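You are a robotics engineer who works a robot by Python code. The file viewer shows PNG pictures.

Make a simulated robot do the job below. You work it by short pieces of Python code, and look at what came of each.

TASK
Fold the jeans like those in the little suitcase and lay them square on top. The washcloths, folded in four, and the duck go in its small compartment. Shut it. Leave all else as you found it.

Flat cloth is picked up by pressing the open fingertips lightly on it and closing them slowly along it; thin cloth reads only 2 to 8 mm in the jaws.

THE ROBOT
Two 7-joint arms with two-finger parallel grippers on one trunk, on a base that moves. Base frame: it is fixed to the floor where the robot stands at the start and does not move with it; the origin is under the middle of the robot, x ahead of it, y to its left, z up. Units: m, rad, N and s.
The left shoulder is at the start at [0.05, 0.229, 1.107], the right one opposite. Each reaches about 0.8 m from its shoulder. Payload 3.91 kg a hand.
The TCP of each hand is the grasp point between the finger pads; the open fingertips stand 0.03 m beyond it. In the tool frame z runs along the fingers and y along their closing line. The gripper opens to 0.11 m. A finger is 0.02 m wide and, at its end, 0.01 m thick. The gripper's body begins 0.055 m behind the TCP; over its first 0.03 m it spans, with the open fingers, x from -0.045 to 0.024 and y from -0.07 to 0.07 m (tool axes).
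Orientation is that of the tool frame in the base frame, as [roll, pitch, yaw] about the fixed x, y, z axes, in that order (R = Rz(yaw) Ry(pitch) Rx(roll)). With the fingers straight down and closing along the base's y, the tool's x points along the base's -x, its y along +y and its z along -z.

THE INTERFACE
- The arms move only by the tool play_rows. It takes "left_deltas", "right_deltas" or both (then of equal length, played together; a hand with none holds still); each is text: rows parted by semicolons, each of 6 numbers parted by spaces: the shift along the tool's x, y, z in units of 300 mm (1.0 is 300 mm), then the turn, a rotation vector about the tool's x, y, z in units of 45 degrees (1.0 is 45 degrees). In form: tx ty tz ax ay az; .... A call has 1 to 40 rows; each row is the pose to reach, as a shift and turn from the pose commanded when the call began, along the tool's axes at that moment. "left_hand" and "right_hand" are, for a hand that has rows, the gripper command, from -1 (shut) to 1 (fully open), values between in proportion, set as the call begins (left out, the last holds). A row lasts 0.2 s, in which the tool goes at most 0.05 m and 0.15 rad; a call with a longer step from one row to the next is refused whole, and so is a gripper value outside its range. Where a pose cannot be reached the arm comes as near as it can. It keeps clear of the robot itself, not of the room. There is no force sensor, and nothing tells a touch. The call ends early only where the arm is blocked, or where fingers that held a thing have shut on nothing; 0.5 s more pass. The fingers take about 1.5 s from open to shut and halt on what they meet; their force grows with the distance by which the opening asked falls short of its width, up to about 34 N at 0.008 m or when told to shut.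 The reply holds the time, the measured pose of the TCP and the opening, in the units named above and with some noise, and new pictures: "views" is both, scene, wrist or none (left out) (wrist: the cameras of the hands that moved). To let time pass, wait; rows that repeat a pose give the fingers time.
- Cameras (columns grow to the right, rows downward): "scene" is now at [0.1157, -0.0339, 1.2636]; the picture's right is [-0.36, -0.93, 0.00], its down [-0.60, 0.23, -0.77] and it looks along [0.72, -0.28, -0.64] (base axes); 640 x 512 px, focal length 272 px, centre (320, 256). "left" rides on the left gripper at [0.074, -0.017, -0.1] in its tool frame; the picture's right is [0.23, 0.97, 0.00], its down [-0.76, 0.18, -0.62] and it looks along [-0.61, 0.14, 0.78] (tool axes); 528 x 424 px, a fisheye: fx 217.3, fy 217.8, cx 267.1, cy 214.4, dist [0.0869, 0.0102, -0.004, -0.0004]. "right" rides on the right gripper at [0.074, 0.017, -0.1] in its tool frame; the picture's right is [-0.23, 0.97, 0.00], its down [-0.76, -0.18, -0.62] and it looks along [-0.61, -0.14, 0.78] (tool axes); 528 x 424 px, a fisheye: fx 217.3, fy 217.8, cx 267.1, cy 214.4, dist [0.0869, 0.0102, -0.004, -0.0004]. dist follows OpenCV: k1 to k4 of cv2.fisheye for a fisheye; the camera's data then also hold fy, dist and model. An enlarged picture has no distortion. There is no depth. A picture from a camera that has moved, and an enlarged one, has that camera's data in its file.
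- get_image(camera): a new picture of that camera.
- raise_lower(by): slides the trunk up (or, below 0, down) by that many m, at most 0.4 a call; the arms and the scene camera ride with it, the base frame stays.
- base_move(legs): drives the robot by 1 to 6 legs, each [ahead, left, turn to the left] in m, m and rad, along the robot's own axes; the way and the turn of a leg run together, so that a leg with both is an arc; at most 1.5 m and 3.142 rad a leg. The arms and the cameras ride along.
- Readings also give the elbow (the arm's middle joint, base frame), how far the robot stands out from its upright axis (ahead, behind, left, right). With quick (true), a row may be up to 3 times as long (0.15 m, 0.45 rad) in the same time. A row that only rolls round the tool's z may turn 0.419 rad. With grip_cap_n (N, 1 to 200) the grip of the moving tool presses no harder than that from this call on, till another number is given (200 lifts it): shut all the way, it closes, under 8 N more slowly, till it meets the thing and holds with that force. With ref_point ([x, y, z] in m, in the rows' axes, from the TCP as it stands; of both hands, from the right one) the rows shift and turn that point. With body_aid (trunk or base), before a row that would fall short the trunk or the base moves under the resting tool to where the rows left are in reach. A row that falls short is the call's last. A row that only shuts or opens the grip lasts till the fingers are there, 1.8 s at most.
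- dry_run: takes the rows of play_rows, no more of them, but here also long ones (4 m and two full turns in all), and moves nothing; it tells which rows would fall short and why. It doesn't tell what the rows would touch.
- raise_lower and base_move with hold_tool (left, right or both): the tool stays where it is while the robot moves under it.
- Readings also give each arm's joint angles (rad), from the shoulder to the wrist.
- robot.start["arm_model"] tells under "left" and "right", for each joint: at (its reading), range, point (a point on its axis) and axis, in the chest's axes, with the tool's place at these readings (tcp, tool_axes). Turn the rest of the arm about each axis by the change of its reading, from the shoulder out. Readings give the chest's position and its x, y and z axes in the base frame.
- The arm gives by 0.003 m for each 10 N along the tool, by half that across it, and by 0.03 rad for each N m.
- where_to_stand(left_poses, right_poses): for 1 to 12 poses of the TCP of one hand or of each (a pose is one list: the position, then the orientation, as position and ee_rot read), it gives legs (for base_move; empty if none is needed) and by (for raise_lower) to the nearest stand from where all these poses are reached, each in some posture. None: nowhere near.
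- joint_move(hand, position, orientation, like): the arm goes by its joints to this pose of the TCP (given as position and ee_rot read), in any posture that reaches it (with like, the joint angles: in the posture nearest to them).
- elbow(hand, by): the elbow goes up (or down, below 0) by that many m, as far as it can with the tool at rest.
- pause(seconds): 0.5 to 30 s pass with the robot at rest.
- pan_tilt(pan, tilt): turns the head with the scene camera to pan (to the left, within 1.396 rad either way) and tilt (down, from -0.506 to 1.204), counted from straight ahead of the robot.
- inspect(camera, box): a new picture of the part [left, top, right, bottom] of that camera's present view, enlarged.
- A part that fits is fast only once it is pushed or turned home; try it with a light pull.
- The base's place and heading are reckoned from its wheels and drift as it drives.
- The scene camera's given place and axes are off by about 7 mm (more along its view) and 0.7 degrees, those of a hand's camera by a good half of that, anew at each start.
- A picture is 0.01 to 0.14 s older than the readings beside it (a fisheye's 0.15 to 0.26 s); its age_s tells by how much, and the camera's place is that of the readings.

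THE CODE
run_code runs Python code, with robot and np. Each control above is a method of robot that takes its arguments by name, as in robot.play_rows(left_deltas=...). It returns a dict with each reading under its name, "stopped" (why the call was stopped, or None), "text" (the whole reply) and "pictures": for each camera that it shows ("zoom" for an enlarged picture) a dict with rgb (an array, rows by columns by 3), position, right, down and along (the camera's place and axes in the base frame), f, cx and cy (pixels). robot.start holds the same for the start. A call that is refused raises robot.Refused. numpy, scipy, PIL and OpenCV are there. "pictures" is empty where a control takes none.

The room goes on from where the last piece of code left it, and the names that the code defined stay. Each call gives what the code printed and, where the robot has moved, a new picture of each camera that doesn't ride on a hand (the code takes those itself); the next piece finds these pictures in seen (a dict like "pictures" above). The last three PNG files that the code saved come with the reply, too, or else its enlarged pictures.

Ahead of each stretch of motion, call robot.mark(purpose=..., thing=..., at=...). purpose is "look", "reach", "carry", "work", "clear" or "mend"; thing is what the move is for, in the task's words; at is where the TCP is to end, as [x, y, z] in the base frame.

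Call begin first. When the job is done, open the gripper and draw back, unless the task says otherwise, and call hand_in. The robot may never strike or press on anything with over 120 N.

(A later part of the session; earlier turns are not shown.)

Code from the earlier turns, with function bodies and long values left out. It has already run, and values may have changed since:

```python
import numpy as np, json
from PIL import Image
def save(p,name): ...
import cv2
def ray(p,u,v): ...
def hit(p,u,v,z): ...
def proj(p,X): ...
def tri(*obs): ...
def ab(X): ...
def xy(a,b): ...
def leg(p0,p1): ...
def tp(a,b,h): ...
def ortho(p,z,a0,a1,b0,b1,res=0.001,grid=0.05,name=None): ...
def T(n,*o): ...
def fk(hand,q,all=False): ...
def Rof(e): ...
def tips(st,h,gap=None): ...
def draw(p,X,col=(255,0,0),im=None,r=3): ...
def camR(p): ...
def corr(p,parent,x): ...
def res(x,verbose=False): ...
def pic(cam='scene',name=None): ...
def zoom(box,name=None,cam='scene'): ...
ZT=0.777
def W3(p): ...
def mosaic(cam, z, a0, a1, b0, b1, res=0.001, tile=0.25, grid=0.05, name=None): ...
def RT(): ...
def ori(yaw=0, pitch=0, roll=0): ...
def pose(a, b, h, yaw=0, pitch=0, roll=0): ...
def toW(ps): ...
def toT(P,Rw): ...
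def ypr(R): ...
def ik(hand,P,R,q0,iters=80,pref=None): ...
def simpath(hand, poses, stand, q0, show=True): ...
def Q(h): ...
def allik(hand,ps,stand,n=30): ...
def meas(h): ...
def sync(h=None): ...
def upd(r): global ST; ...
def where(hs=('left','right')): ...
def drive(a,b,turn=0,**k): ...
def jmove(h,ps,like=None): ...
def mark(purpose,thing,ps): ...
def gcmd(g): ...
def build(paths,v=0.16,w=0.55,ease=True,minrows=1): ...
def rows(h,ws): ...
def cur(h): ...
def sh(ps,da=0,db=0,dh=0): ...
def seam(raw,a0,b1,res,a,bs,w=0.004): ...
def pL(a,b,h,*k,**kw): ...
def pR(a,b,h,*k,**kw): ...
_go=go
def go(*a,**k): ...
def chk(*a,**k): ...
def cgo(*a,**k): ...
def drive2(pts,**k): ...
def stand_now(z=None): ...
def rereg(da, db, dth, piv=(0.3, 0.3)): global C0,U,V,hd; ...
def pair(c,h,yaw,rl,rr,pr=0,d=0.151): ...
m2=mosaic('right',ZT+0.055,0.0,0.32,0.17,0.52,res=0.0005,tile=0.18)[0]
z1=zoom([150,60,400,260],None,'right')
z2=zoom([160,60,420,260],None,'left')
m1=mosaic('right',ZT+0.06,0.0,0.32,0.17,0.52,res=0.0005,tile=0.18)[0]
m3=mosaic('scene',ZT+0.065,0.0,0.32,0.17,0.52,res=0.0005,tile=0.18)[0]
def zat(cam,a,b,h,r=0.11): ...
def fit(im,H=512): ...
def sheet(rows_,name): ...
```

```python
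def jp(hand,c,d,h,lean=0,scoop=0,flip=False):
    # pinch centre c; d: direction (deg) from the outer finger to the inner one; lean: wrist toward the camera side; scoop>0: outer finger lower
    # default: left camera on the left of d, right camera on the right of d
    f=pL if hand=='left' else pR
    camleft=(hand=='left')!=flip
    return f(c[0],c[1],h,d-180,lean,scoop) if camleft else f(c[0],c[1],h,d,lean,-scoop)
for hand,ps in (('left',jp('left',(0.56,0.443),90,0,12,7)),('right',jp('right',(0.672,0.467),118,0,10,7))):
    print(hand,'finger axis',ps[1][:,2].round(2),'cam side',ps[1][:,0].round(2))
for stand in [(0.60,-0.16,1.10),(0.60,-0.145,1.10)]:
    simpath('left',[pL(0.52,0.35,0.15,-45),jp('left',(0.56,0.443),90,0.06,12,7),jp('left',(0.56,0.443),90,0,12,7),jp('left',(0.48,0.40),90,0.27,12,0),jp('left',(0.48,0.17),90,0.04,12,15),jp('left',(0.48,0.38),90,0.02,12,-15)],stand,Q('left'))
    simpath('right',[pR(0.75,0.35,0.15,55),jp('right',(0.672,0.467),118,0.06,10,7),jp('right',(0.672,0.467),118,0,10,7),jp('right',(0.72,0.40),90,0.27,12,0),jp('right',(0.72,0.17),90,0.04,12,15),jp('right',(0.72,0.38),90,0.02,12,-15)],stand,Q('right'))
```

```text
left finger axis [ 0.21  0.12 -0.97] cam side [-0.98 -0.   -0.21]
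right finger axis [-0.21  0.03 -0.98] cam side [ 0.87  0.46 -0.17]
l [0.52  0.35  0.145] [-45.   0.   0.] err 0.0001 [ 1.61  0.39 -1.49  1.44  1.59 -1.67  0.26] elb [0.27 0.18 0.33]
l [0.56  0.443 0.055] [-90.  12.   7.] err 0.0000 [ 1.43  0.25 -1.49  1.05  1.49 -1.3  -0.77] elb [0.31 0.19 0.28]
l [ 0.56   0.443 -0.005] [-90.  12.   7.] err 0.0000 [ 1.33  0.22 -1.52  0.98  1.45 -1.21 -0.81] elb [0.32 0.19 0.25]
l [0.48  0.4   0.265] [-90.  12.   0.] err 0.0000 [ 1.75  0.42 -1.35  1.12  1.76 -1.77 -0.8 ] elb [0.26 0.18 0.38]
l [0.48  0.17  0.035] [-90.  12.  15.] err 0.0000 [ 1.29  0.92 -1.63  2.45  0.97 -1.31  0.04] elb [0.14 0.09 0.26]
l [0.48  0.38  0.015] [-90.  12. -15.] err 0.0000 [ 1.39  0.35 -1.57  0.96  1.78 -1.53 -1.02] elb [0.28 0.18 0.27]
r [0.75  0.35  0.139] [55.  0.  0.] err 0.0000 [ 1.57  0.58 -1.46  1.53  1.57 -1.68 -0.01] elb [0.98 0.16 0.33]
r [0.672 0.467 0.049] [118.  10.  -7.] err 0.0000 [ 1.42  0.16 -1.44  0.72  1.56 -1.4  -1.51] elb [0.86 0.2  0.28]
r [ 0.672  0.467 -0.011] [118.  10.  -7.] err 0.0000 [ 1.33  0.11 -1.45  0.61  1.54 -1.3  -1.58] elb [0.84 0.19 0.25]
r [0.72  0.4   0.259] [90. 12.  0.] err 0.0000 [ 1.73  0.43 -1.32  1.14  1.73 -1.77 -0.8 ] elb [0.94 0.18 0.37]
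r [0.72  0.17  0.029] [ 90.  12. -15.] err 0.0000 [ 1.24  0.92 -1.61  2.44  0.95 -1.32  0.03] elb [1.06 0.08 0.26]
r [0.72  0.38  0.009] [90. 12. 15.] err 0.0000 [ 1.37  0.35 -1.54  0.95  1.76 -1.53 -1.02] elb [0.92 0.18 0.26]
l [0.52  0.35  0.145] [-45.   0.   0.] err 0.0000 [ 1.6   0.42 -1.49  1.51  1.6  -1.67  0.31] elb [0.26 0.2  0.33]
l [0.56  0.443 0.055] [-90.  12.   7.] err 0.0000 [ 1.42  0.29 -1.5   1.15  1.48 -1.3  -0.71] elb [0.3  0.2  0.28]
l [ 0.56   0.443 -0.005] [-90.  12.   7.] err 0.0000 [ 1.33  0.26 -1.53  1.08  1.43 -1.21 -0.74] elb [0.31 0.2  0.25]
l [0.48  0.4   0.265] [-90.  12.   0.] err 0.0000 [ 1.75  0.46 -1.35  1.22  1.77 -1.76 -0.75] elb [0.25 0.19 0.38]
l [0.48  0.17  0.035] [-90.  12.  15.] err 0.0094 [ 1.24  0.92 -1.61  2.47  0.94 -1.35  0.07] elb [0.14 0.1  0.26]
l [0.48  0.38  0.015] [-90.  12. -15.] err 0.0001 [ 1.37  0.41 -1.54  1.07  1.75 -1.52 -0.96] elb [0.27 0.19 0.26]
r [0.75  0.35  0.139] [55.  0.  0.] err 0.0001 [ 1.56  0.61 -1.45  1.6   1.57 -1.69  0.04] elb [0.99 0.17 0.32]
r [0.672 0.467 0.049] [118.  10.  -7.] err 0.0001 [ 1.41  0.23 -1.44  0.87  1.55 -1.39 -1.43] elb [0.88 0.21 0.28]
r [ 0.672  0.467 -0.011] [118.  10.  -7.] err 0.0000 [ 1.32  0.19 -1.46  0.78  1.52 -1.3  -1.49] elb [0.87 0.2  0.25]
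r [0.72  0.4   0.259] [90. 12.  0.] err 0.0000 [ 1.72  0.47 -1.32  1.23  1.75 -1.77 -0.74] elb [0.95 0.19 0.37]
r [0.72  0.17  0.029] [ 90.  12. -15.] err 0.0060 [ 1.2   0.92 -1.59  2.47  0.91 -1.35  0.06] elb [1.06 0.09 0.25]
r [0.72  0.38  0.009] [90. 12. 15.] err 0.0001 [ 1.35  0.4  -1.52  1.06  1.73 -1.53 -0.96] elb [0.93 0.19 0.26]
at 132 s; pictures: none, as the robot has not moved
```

```python
GL=jp('left',(0.56,0.443),90,0,12,7);GRr=jp('right',(0.672,0.467),118,0,10,7)
mark('reach','green washcloth',GRr)
r=drive2([(0.598,-0.162,0)])
r=cgo([pL(0.52,0.36,0.15,-50,6,3),sh(GL,-0.02,-0.015,0.075)],[pR(0.74,0.37,0.15,65,5,-3),sh(GRr,0.025,-0.015,0.075)],gl=0.038,gr=0.038,v=0.16,w=0.68);where()
pic('left','l.png');pic('right','r.png')
m1=mosaic('left',ZT-0.003,0.48,0.78,0.37,0.62,res=0.0005,tile=0.16)[0];m2=mosaic('right',ZT-0.009,0.48,0.78,0.37,0.62,res=0.0005,tile=0.16)[0];m3=mosaic('scene',ZT,0.48,0.78,0.37,0.62,res=0.0005,tile=0.16)[0]
Image.fromarray(np.hstack([m1,m2,m3])).save('o1.png')
```

```text
STOPPED: stopped in leg 1: the robot was blocked (the scanner: something stands in the base's way); the commanded pose is now the measured one
left tip [0.4934 0.2776 0.2244] ypr [ 0.3 -0.1  0.1] gap 0.0400 | off cmd mm [0. 0. 0.] rot [0. 0. 0.] q [ 1.7   0.51 -1.43  1.71  1.72 -1.76  1.23]
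right tip [0.7712 0.2921 0.2281] ypr [ 0.4  0.  -0.1] gap 0.0400 | off cmd mm [0. 0. 0.] rot [0. 0. 0.] q [ 1.67  0.74 -1.38  1.74  1.69 -1.81  1.02]
chest [ 0.5867 -0.1677  1.1224] turn 0.1 t 137.8
Traceback (most recent call last):
  File "code71", line 4, in <module>
    r=drive2([(0.598,-0.162,0)])
  File "code56", line 5, in drive2
    if r['stopped']: where();raise RuntimeError('base stopped')
                             ^^^^^^^^^^^^^^^^^^^^^^^^^^^^^^^^^^
RuntimeError: base stopped
at 138 s; pictures: scene
```

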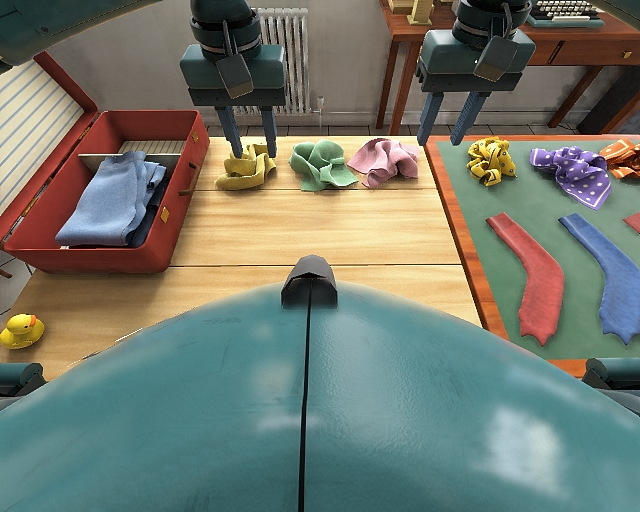

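```python
for z in (1.12,1.07):
    simpath('left',[pL(0.52,0.35,0.15,-45),sh(GL,dh=0.06),GL],stand_now(z),Q('left'));simpath('right',[pR(0.75,0.35,0.15,55),sh(GRr,dh=0.06),GRr],stand_now(z),Q('right'))
print(_go([pL(0.52,0.36,0.15,-50,6,3),sh(GL,-0.02,-0.015,0.075),GL],[pR(0.74,0.37,0.15,65,5,-3),sh(GRr,0.025,-0.015,0.075),GRr],dry=True))
r=cgo([pL(0.51,0.36,0.15,-50,6,3),sh(GL,-0.02,-0.015,0.075)],[pR(0.74,0.37,0.15,65,5,-3),sh(GRr,0.025,-0.015,0.075)],gl=0.038,gr=0.038,v=0.16,w=0.68);where()
pic('left','l.png');pic('right','r.png')
m1=mosaic('left',ZT-0.003,0.48,0.78,0.37,0.62,res=0.0005,tile=0.16)[0];m2=mosaic('right',ZT-0.009,0.48,0.78,0.37,0.62,res=0.0005,tile=0.16)[0];m3=mosaic('scene',ZT,0.48,0.78,0.37,0.62,res=0.0005,tile=0.16)[0]
Image.fromarray(np.hstack([m1,m2,m3])).save('o1.png')
```

```text
l [0.52  0.35  0.145] [-45.   0.   0.] err 0.0000 [ 1.58  0.34 -1.51  1.38  1.57 -1.63  0.25] elb [0.27 0.18 0.35]
l [0.56  0.443 0.055] [-90.  12.   7.] err 0.0000 [ 1.4   0.18 -1.51  0.94  1.48 -1.27 -0.81] elb [0.32 0.19 0.29]
l [ 0.56   0.443 -0.005] [-90.  12.   7.] err 0.0000 [ 1.31  0.14 -1.53  0.84  1.45 -1.17 -0.86] elb [0.34 0.18 0.26]
r [0.75  0.35  0.139] [55.  0.  0.] err 0.0000 [ 1.54  0.6  -1.47  1.51  1.54 -1.65 -0.05] elb [0.97 0.15 0.34]
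r [0.672 0.467 0.049] [118.  10.  -7.] err 0.0000 [ 1.4   0.15 -1.44  0.64  1.56 -1.37 -1.59] elb [0.84 0.19 0.29]
r [ 0.672  0.467 -0.011] [118.  10.  -7.] err 0.0001 [ 1.31  0.07 -1.45  0.47  1.55 -1.28 -1.69] elb [0.82 0.18 0.26]
l [0.52  0.35  0.145] [-45.   0.   0.] err 0.0002 [ 1.65  0.33 -1.47  1.35  1.62 -1.72  0.25] elb [0.28 0.18 0.32]
l [0.56  0.443 0.055] [-90.  12.   7.] err 0.0000 [ 1.48  0.19 -1.47  0.98  1.51 -1.35 -0.78] elb [0.32 0.19 0.27]
l [ 0.56   0.443 -0.005] [-90.  12.   7.] err 0.0000 [ 1.38  0.17 -1.5   0.93  1.47 -1.26 -0.81] elb [0.32 0.19 0.24]
r [0.75  0.35  0.139] [55.  0.  0.] err 0.0000 [ 1.62  0.59 -1.43  1.49  1.6  -1.74 -0.05] elb [0.97 0.15 0.31]
r [0.672 0.467 0.049] [118.  10.  -7.] err 0.0000 [ 1.47  0.17 -1.42  0.69  1.57 -1.45 -1.54] elb [0.85 0.19 0.26]
r [ 0.672  0.467 -0.011] [118.  10.  -7.] err 0.0000 [ 1.38  0.14 -1.43  0.62  1.55 -1.36 -1.6 ] elb [0.84 0.19 0.24]
every row is in reach
left tip [0.5401 0.4276 0.0701] ypr [-90.1  12.    7. ] gap 0.0370 | off cmd mm [ 0.1 -0.4  0.1] rot [ 0.   0.  -0.1] q [ 1.41  0.28 -1.49  1.1   1.47 -1.3  -0.75]
right tip [0.6972 0.4524 0.0642] ypr [118.1   9.8  -7.1] gap 0.0370 | off cmd mm [0.2 0.4 0.2] rot [ 0.2 -0.1  0.1] q [ 1.39  0.29 -1.41  0.86  1.53 -1.4  -1.51]
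chest [ 0.5868 -0.1677  1.1219] turn 0.1 t 141.5
at 141 s; pictures: scene, l.png, r.png, o1.png
```

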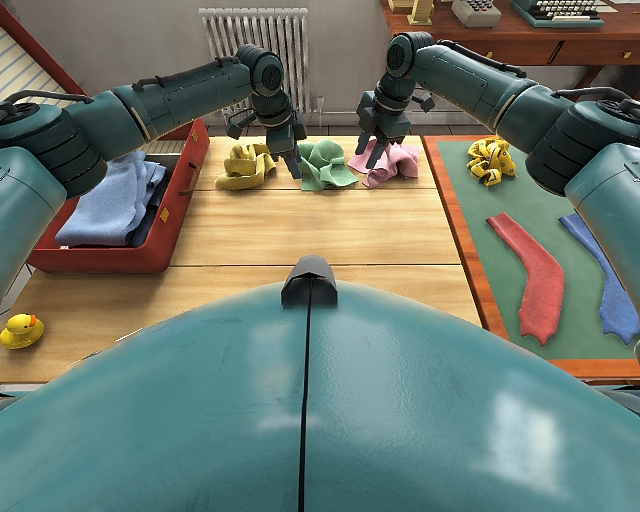

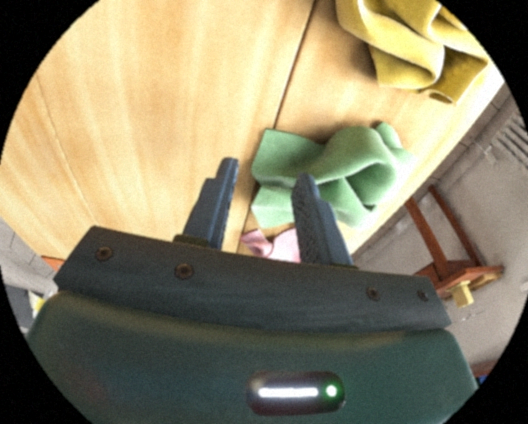

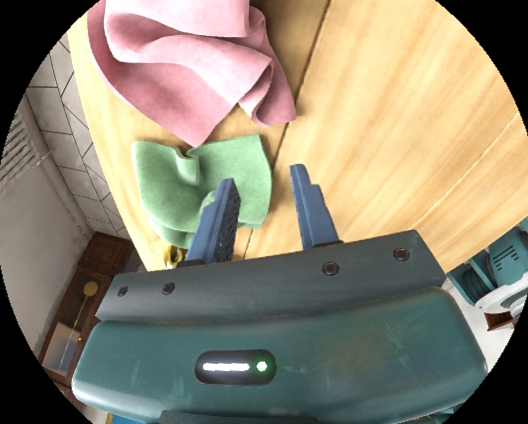

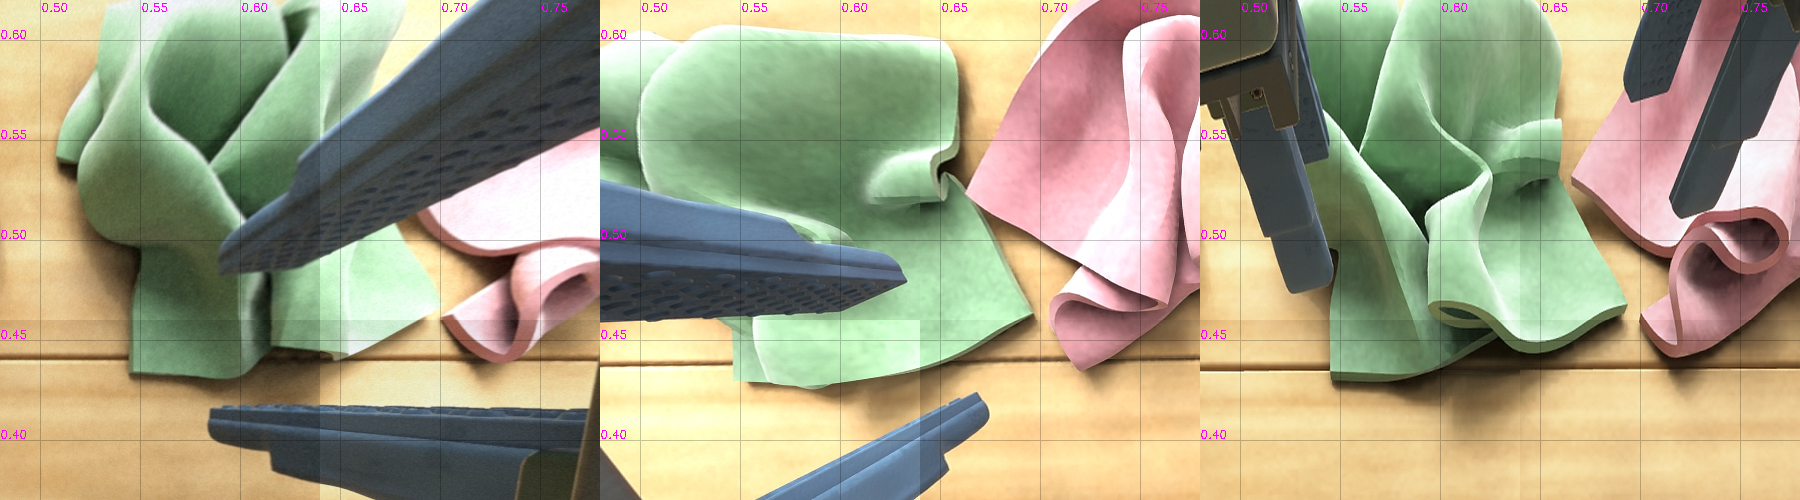

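```python
GL=jp('left',(0.561,0.4445),90,0,5,4);GRr=jp('right',(0.673,0.464),118,0,6,4)
r=cgo([sh(GL,-0.003,0,0.03),sh(GL,dh=0.001)],[sh(GRr,0.003,0,0.03),sh(GRr,dh=0.001)],v=[0.09,0.04]);where()
def hz(name='h.png',box=[170,100,370,260]):
    z1=zoom(box,None,'left');z2=zoom(box,None,'right');Image.fromarray(np.hstack([z1['rgb'],z2['rgb']])).save(name)
hz()
```

```text
left tip [ 0.5616  0.4448 -0.0012] ypr [-90.2   4.9   4.3] gap 0.0368 | off cmd mm [0.6 0.3 2.8] rot [ 0.3  0.1 -0.2] q [ 1.33 -0.01 -1.54  0.64  1.42 -1.29 -0.92]
right tip [ 0.6727  0.4636 -0.0084] ypr [118.1   6.   -4.1] gap 0.0370 | off cmd mm [-0.3 -0.4  1.6] rot [0.1 0.1 0.1] q [ 1.31  0.01 -1.44  0.4   1.46 -1.33 -1.68]
chest [ 0.5866 -0.1687  1.1223] turn 0.1 t 143.2
at 143 s; pictures: scene, h.png
```

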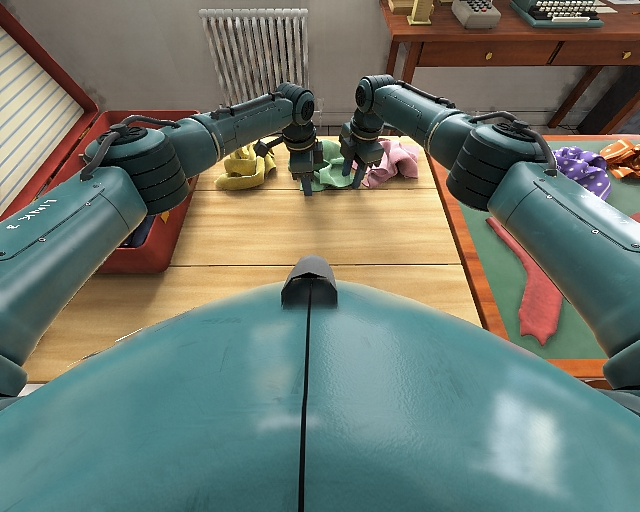

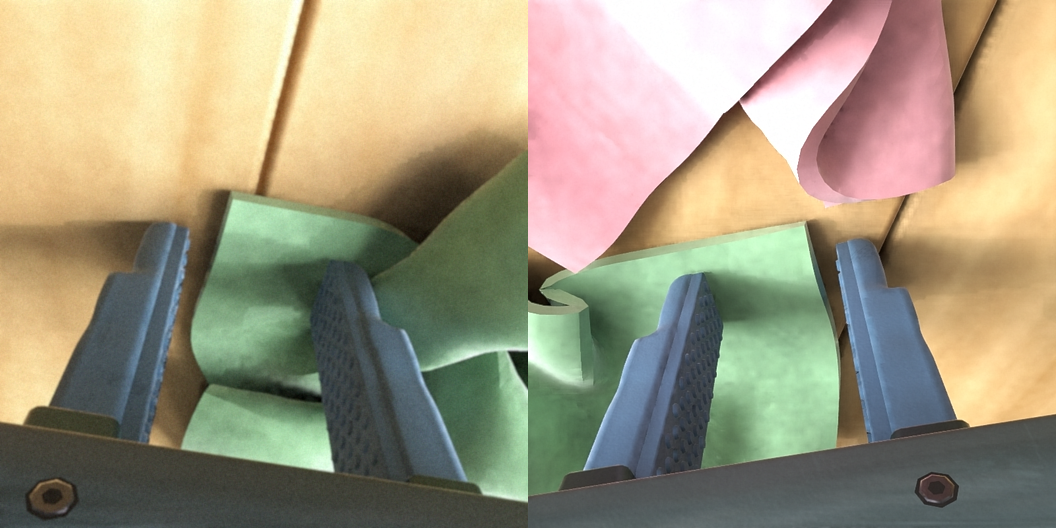

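```python
mark('work','green washcloth',pR(0.70,0.38,0.02,90))
r=cgo([sh(GL,dh=0.002)],[sh(GRr,dh=0.001)],gl=0,gr=0,hold=3);where();hz()
```

```text
left tip [0.5626 0.4454 0.0018] ypr [-90.2   5.1   4.4] gap 0.0028 | off cmd mm [1.6 0.9 4.8] rot [ 0.4 -0.1 -0.2] q [ 1.33 -0.01 -1.53  0.64  1.42 -1.29 -0.92]
right tip [ 0.6723  0.4642 -0.0077] ypr [118.2   6.   -4.3] gap 0.0032 | off cmd mm [-0.7  0.2  2.3] rot [0.2 0.1 0.2] q [ 1.31  0.01 -1.44  0.42  1.46 -1.32 -1.68]
chest [ 0.5865 -0.1685  1.1222] turn 0.1 t 144.0
at 144 s; pictures: scene, h.png
```

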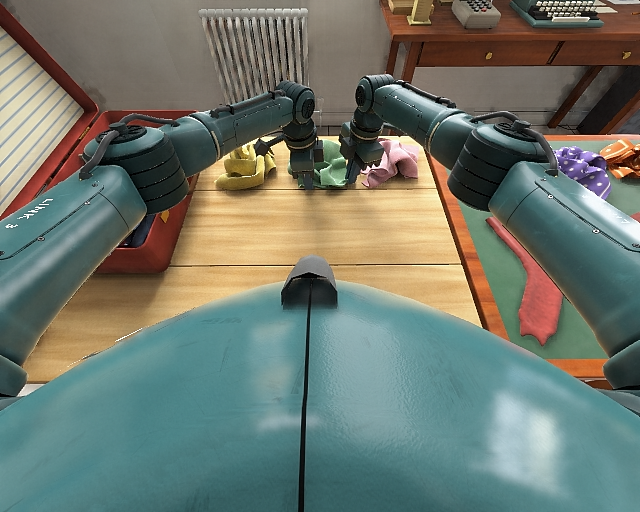

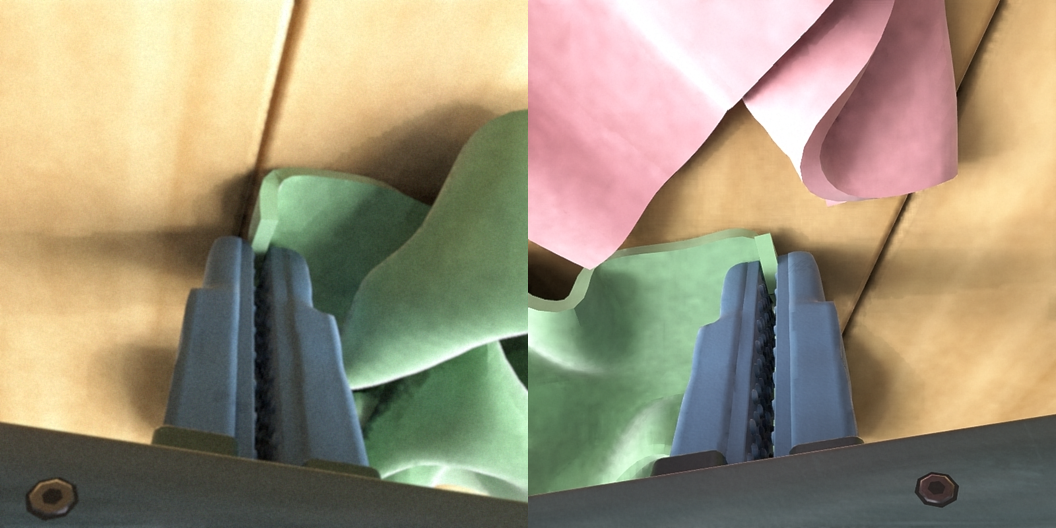

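```python
Lp=[jp('left',(0.555,0.44),90,0.05,6,4),jp('left',(0.53,0.42),90,0.17,10,2),jp('left',(0.51,0.40),90,0.28,12,0)]
Rp=[jp('right',(0.678,0.455),110,0.05,7,4),jp('right',(0.69,0.425),98,0.17,10,2),jp('right',(0.70,0.40),90,0.28,12,0)]
r=cgo(Lp,Rp,v=[0.08,0.14,0.14]);where()
pic('left','l.png');pic('right','r.png');zoom([220,40,440,220],'s.png');
```

```text
left tip [0.5099 0.4001 0.2758] ypr [-90.   12.1  -0. ] gap 0.0028 | off cmd mm [-0.1  0.1  0.8] rot [-0.  -0.1 -0. ] q [ 1.72  0.3  -1.33  1.05  1.71 -1.74 -0.78]
right tip [0.7006 0.3995 0.2695] ypr [90. 12.  0.] gap 0.0028 | off cmd mm [ 0.6 -0.5  0.5] rot [-0.  0.  0.] q [ 1.69  0.4  -1.31  1.11  1.7  -1.76 -0.81]
chest [ 0.5866 -0.1678  1.1251] turn 0.1 t 146.8
at 147 s; pictures: scene, l.png, r.png, s.png
```

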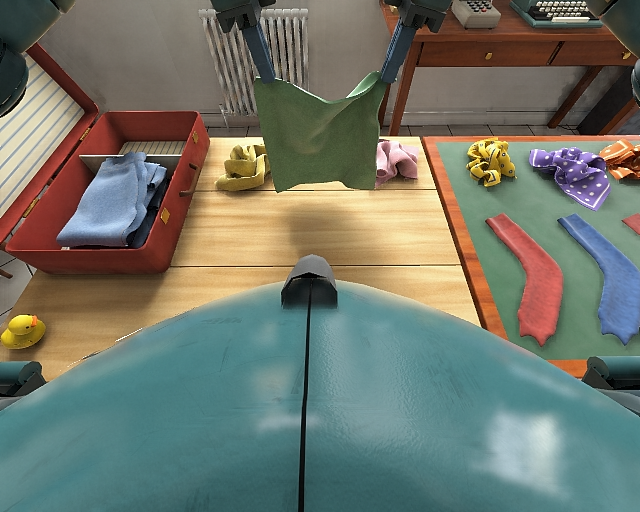

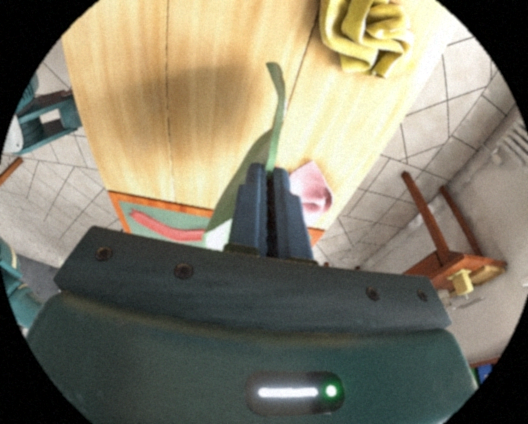

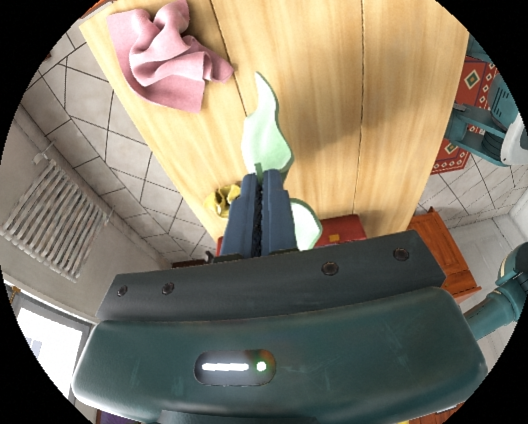

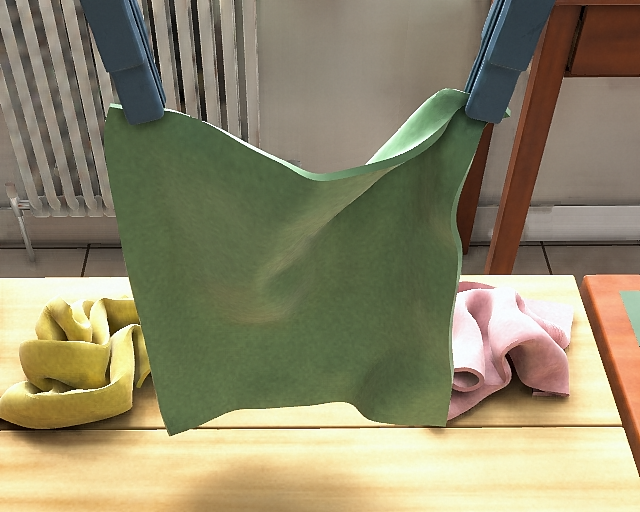

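```python
zs=zoom([220,40,440,220]);pl=pic('left');pr=pic('right')
def T(n,*o):
    X,e=tri(*o);t=ab(X);t[2]-=ZT;print(n,t,e);return t
bl=T('BL',(zs,170,435),(pl,268,62));br=T('BR',(zs,446,427),(pr,257,72))
def onb(p,u,v,b):
    o,d=ray(p,u,v);oa=ab(o);da=ab(o+d)-oa;t=oa+da*(b-oa[1])/da[1];t[2]-=ZT;return t
tl=onb(zs,110,104,0.40);tr=onb(zs,510,112,0.40);print(tl,tr,np.linalg.norm(tl-bl),np.linalg.norm(tr-br),np.linalg.norm(bl-br))
pts=np.array([onb(zs,u,v,0.40) for u,v in [(170,435),(235,409),(345,402),(370,419),(446,427)]]);print(pts)
```

```text
BL [0.4936 0.3876 0.0395] [0.0001, 0.0001]
BR [0.7184 0.3967 0.0391] [0.0007, 0.0007]
[0.4904 0.4    0.2796] [0.7153 0.4    0.2753] 0.24039645746409732 0.23623160861922857 0.22501260148756197
[[0.4911 0.4    0.0274]
 [0.5469 0.4    0.0556]
 [0.6349 0.4    0.0626]
 [0.6564 0.4    0.0445]
 [0.72   0.4    0.0354]]
at 150 s; pictures: 962_zoom.png
```

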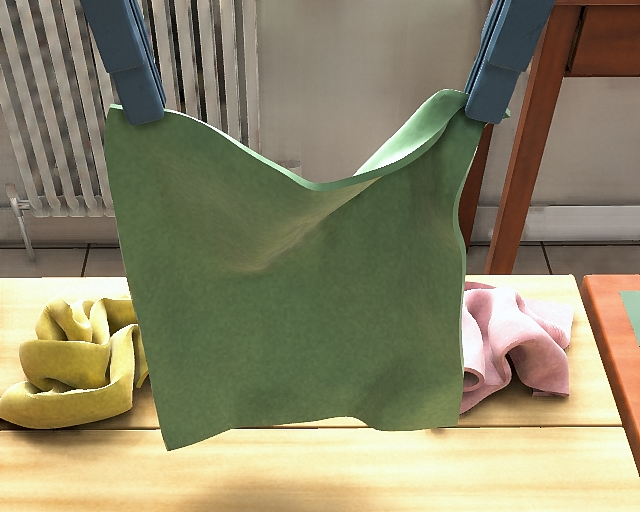

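```python
def both(ac,d,b,h,scoop=0,lean=12,yaw=0):
    u=np.array([np.cos(np.radians(yaw)),np.sin(np.radians(yaw))]);c=np.array([ac,b])
    return jp('left',c-u*d/2,90+yaw,h,lean,scoop),jp('right',c+u*d/2,90+yaw,h,lean,scoop)
def go2(ws,**k): return cgo([w[0] for w in ws],[w[1] for w in ws],**k)
r=go2([both(0.60,0.212,0.415,0.255)],v=0.05);where()
zs=zoom([220,40,440,220],'s.png');hz(box=[150,30,390,260])
```

```text
left tip [0.4938 0.4155 0.2507] ypr [-90.   12.1  -0. ] gap 0.0028 | off cmd mm [-0.2  0.5  0.7] rot [-0.  -0.1 -0. ] q [ 1.68  0.32 -1.34  1.    1.68 -1.71 -0.85]
right tip [0.7061 0.415  0.2442] ypr [90.1 12.   0. ] gap 0.0028 | off cmd mm [0.1 0.  0.2] rot [-0.   0.   0.1] q [ 1.65  0.39 -1.32  1.05  1.66 -1.72 -0.87]
chest [ 0.5867 -0.1677  1.1251] turn 0.1 t 152.9
at 153 s; pictures: scene, s.png, h.png
```

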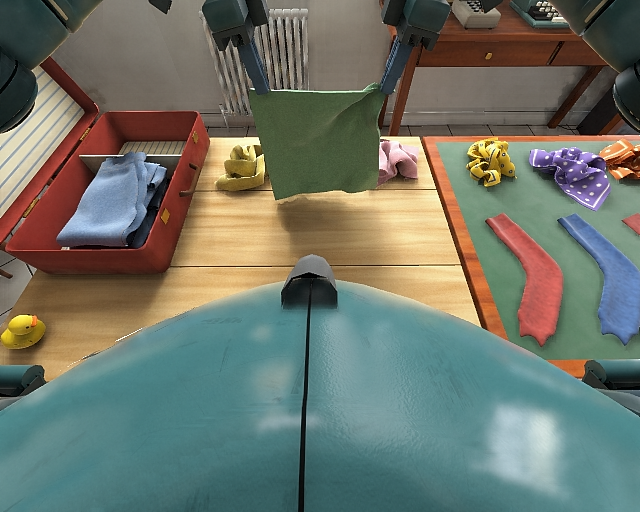

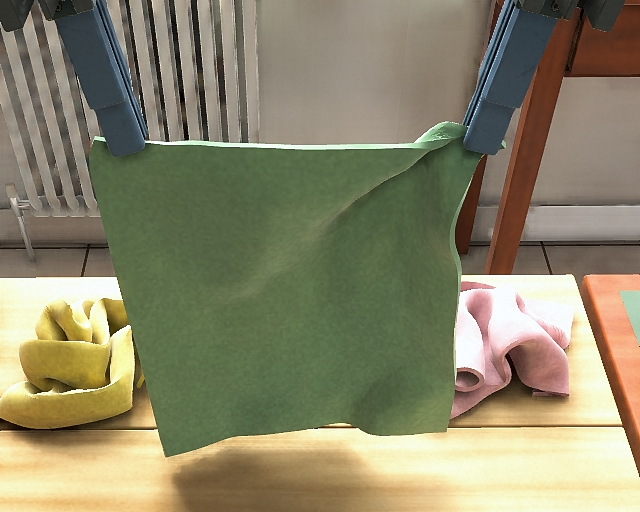

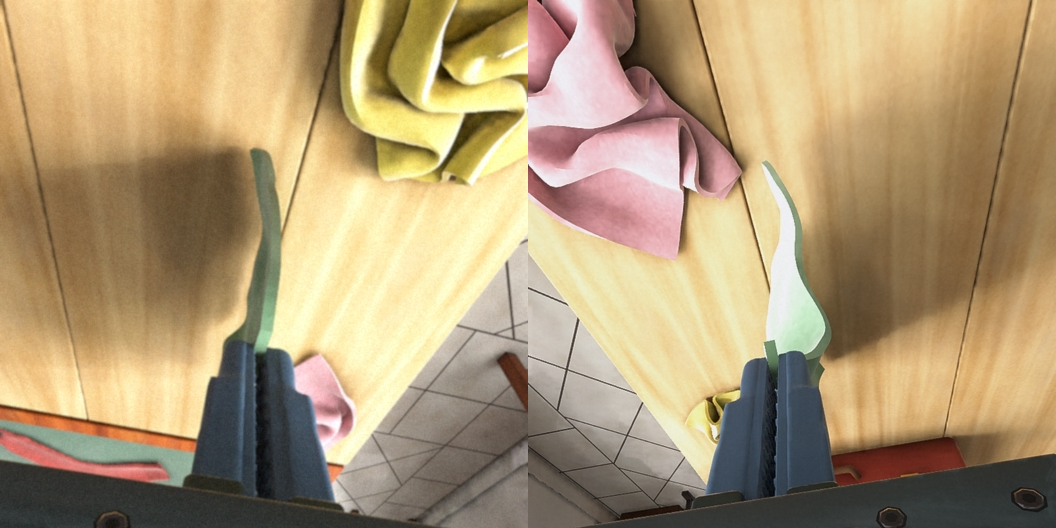

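```python
r=go2([both(0.60,0.216,0.365,0.228,3),both(0.60,0.216,0.29,0.155,7),both(0.60,0.216,0.21,0.075,10)],v=0.13);where()
M=mosaic('scene',ZT,0.42,0.8,0.15,0.48,res=0.0005,tile=0.2,name='o1.png');pic('left','l.png');pic('right','r.png');
```

```text
left tip [0.4923 0.2103 0.07  ] ypr [-90.2  12.1  10. ] gap 0.0028 | off cmd mm [0.3 0.3 0. ] rot [ 0.  -0.1 -0.2] q [ 1.34  0.78 -1.55  2.21  1.21 -1.32 -0.11]
right tip [0.7083 0.21   0.0636] ypr [90.1 11.9 -9.8] gap 0.0028 | off cmd mm [ 0.3 -0.  -0.4] rot [-0.2 -0.1  0.2] q [ 1.3   0.88 -1.52  2.23  1.2  -1.31 -0.18]
chest [ 0.5867 -0.1677  1.1221] turn 0.1 t 157.6
at 158 s; pictures: scene, o1.png, l.png, r.png
```

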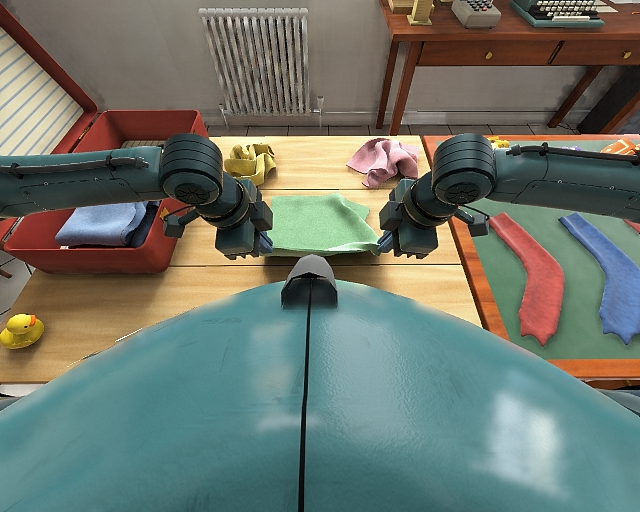

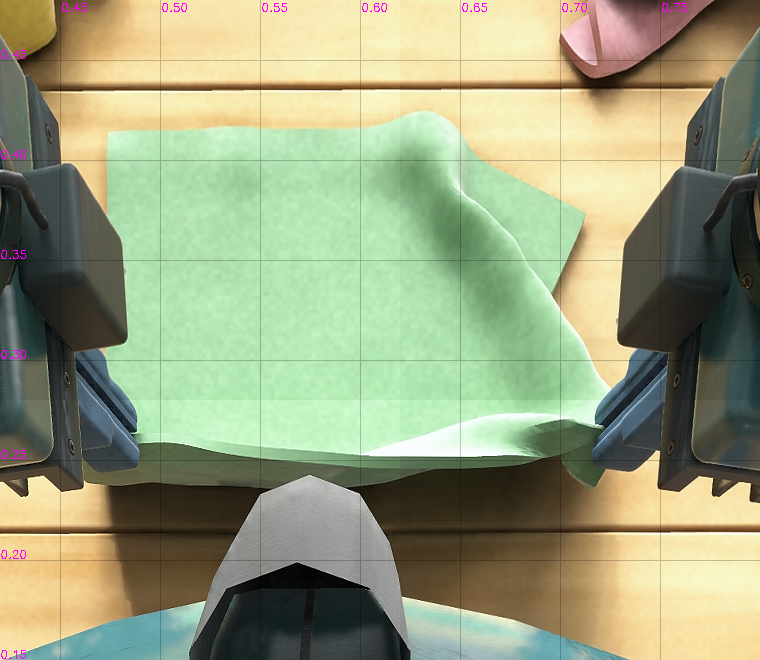

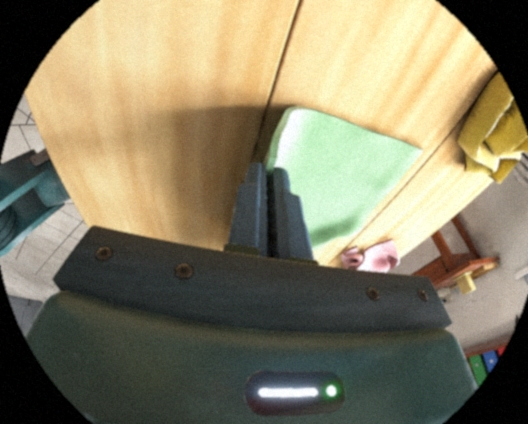

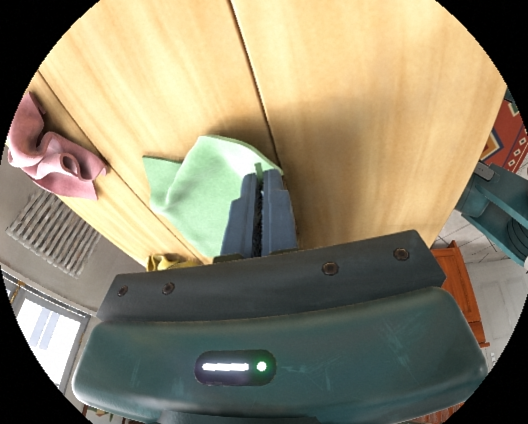

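```python
mark('mend','green washcloth',pR(0.708,0.25,0.2,90))
r=go2([both(0.60,0.219,0.225,0.14,10),both(0.60,0.22,0.26,0.205,8)],v=0.11);where()
zoom([220,80,440,270],'s.png');pic('left','l.png');pic('right','r.png');
```

```text
left tip [0.491  0.2599 0.2008] ypr [-90.   11.8   8.1] gap 0.0028 | off cmd mm [ 1.  -0.1  0.8] rot [0.1 0.2 0.1] q [ 1.6   0.71 -1.37  1.99  1.6  -1.52 -0.27]
right tip [0.7093 0.2599 0.1939] ypr [90.1 12.  -8. ] gap 0.0028 | off cmd mm [-0.7 -0.1 -0.1] rot [-0.   0.   0.1] q [ 1.55  0.8  -1.34  2.02  1.59 -1.52 -0.33]
chest [ 0.5867 -0.1679  1.1226] turn 0.1 t 159.5
at 160 s; pictures: scene, s.png, l.png, r.png
```

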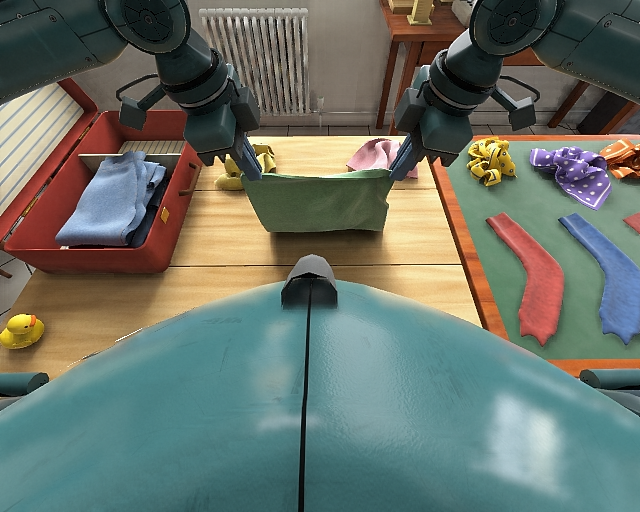

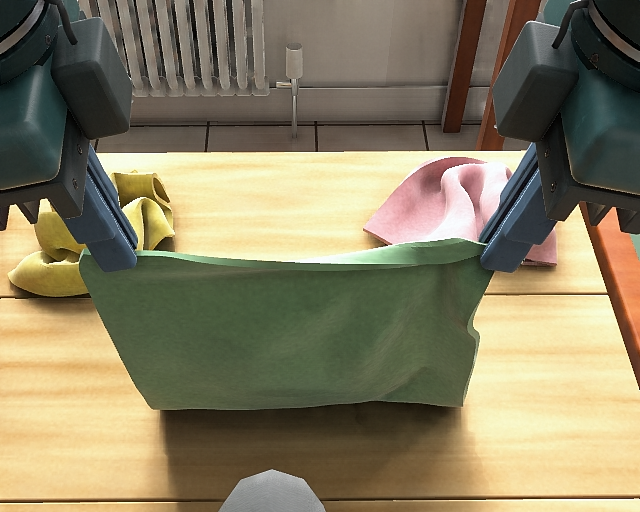

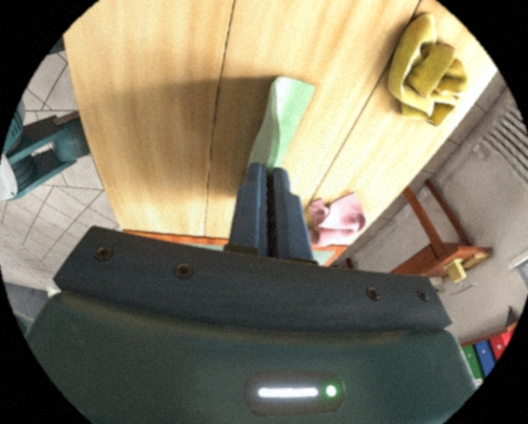

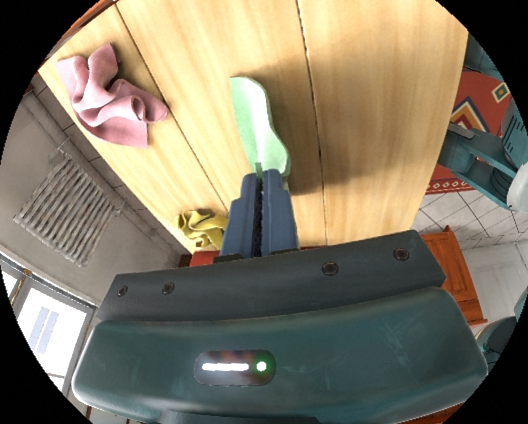

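```python
mark('work','green washcloth',pR(0.708,0.34,0.015,90))
r=go2([both(0.60,0.219,0.228,0.16,10),both(0.60,0.219,0.195,0.10,10)],v=0.09);where()
m0=mosaic('scene',ZT,0.42,0.8,0.15,0.45,res=0.0006,tile=0.2)[0];m1=mosaic('left',ZT-0.002,0.42,0.8,0.15,0.45,res=0.0006,tile=0.2)[0];m2=mosaic('right',ZT-0.008,0.42,0.8,0.15,0.45,res=0.0006,tile=0.2)[0]
Image.fromarray(np.hstack([m0,m1,m2])).save('o1.png')
```

```text
left tip [0.4909 0.1952 0.0945] ypr [-89.8  11.9   9.9] gap 0.0028 | off cmd mm [ 0.4  0.2 -0.5] rot [-0.1  0.1  0.1] q [ 1.38  0.8  -1.52  2.28  1.26 -1.37 -0.06]
right tip [0.7098 0.1948 0.0886] ypr [ 90.  12. -10.] gap 0.0028 | off cmd mm [ 0.3 -0.2 -0.4] rot [ 0. -0.  0.] q [ 1.32  0.9  -1.48  2.31  1.25 -1.36 -0.15]
chest [ 0.5867 -0.1675  1.1227] turn 0.1 t 161.6
at 162 s; pictures: scene, o1.png
```

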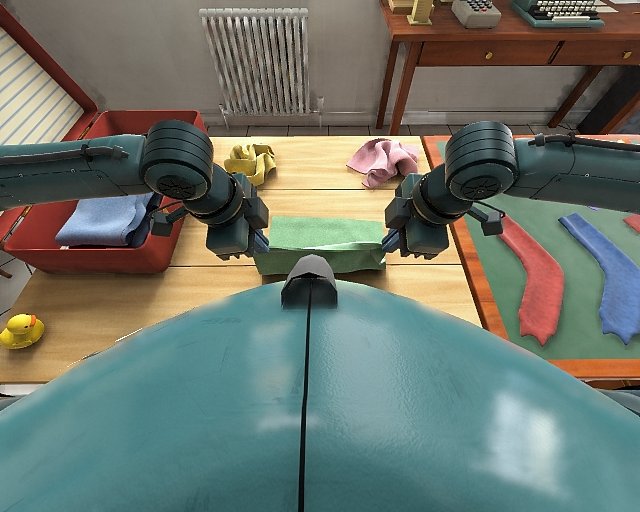

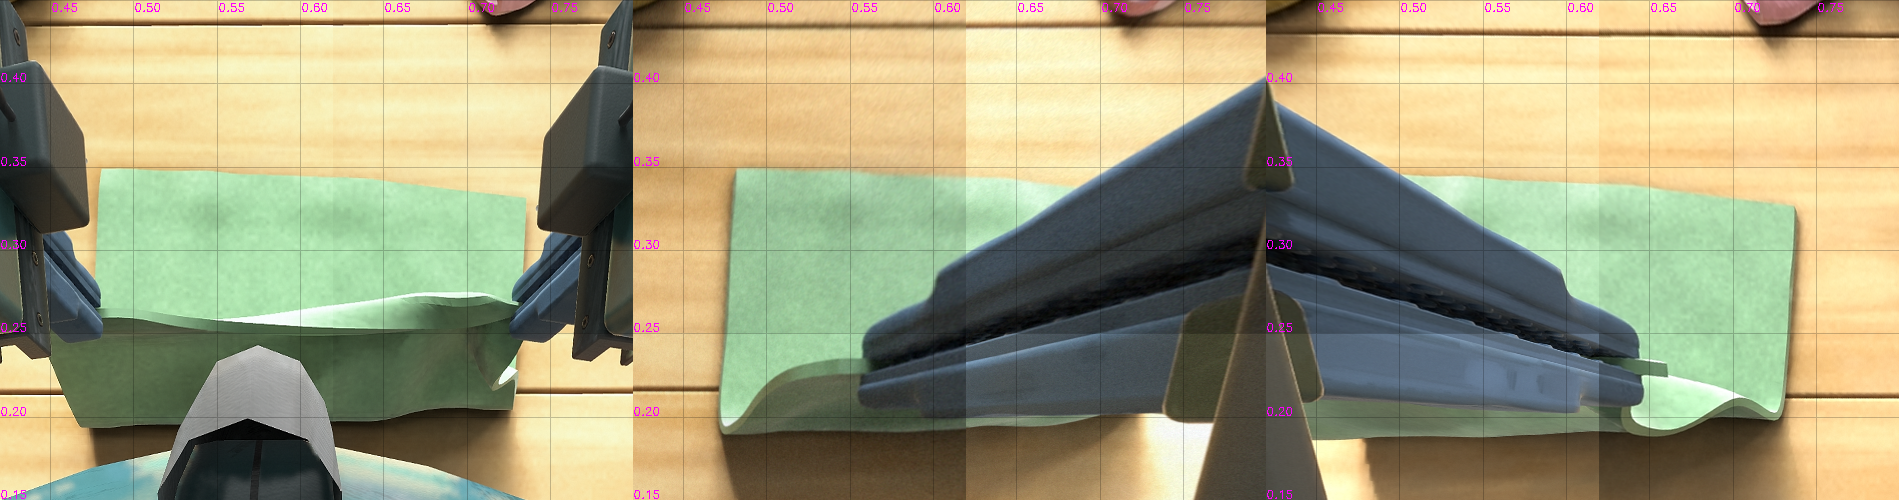

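```python
def foldpath(tL,tR,r=0.115,hend=0.014):
    # tL,tR: where the fingertips end; arcs about the fold line r before them
    tL=np.array(tL);tR=np.array(tR);u=(tR-tL)/np.linalg.norm(tR-tL);n=np.array([-u[1],u[0]]);yaw=np.degrees(np.arctan2(u[1],u[0]));ws=[]
    for back,h,sc in ((1.0,0.94*r,3),(0.48,0.77*r,-8),(0.13,0.38*r,-17),(0.0,hend,-22)):
        ws.append((jp('left',tL-n*back*r,90+yaw,h,12,sc),jp('right',tR-n*back*r,90+yaw,h,12,sc)))
    return ws,n,yaw
ws,nn,yw=foldpath((0.499,0.339),(0.716,0.314))
r=go2(ws,v=[0.08,0.11,0.1,0.06]);where()
m0=mosaic('scene',ZT+0.003,0.42,0.8,0.15,0.45,res=0.0006,tile=0.2,name='o1.png')[0];hz(box=[130,40,410,260])
```

```text
left tip [0.4996 0.3392 0.0098] ypr [-96.6  12.  -22. ] gap 0.0024 | off cmd mm [0.6 0.2 0.8] rot [0. 0. 0.] q [ 1.3   0.22 -1.52  0.86  1.74 -1.64 -1.11]
right tip [0.7159 0.3143 0.0028] ypr [83.4 11.9 21.9] gap 0.0028 | off cmd mm [-0.1  0.3 -0.2] rot [ 0.1 -0.1 -0. ] q [ 1.24  0.48 -1.46  1.17  1.73 -1.54 -0.84]
chest [ 0.5866 -0.1681  1.1234] turn 0.1 t 164.5
at 164 s; pictures: scene, o1.png, h.png
```

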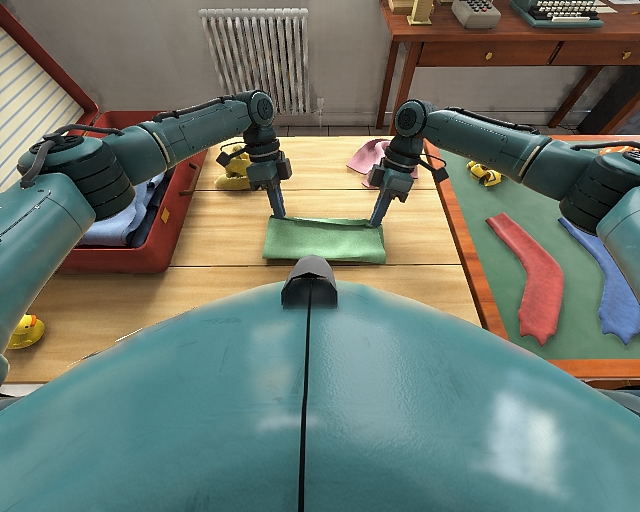

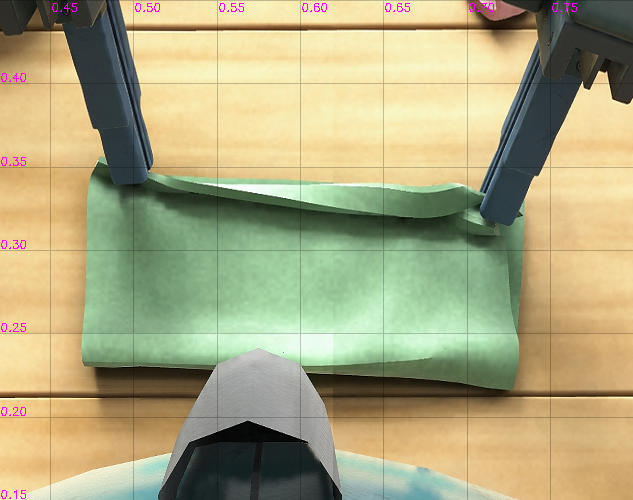

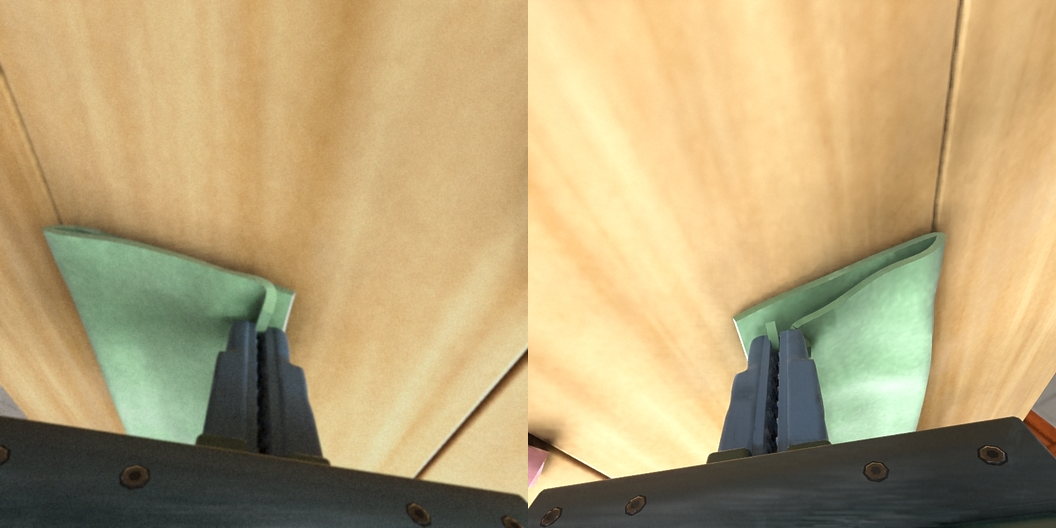

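```python
def release2(ws,n,wipe=0.03):
    (pl,Rl),(pr,Rr)=ws[-1];n3=np.r_[n,0]
    cgo([(pl+n3*0.011+[0,0,0.001],Rl)],[(pr+n3*0.011+[0,0,0.001],Rr)],gl=0.024,gr=0.024,v=0.03)
    return [[(p+n3*(0.011+wipe)+[0,0,0.002],R),(p+n3*(0.018+wipe)+[0,0,0.04],R)] for p,R in ((pl,Rl),(pr,Rr))]
mark('clear','green washcloth',pR(0.745,0.275,0.07))
a_,b_=release2(ws,nn)
r=cgo(a_+[pL(0.43,0.33,0.13,-50,6,-8),pL(0.36,0.27,0.18,-6,0,0)],b_+[pR(0.75,0.32,0.10,40,6,10),pR(0.745,0.275,0.08,-5,0,6)],v=[0.07,0.1,0.18,0.18],w=0.68);where()
m0=mosaic('scene',ZT+0.003,0.42,0.8,0.15,0.45,res=0.0006,tile=0.2)[0];m2=mosaic('right',ZT-0.004,0.42,0.8,0.15,0.45,res=0.0006,tile=0.2)[0]
Image.fromarray(np.hstack([m0,m2])).save('o1.png')
```

```text
left tip [0.3603 0.27   0.1752] ypr [-5.8  0.4  0.2] gap 0.0244 | off cmd mm [ 0.3 -0.   0.2] rot [0.4 0.2 0.2] q [ 1.67  0.91 -1.54  1.89  1.66 -1.66  0.88]
right tip [0.7454 0.2747 0.0693] ypr [-5.   0.1  5.7] gap 0.0238 | off cmd mm [ 0.4 -0.3  0.3] rot [ 0.1 -0.3  0. ] q [ 1.39  0.79 -1.52  1.86  1.46 -1.44  1.16]
chest [ 0.5867 -0.1679  1.1227] turn 0.1 t 169.4
at 169 s; pictures: scene, o1.png
```

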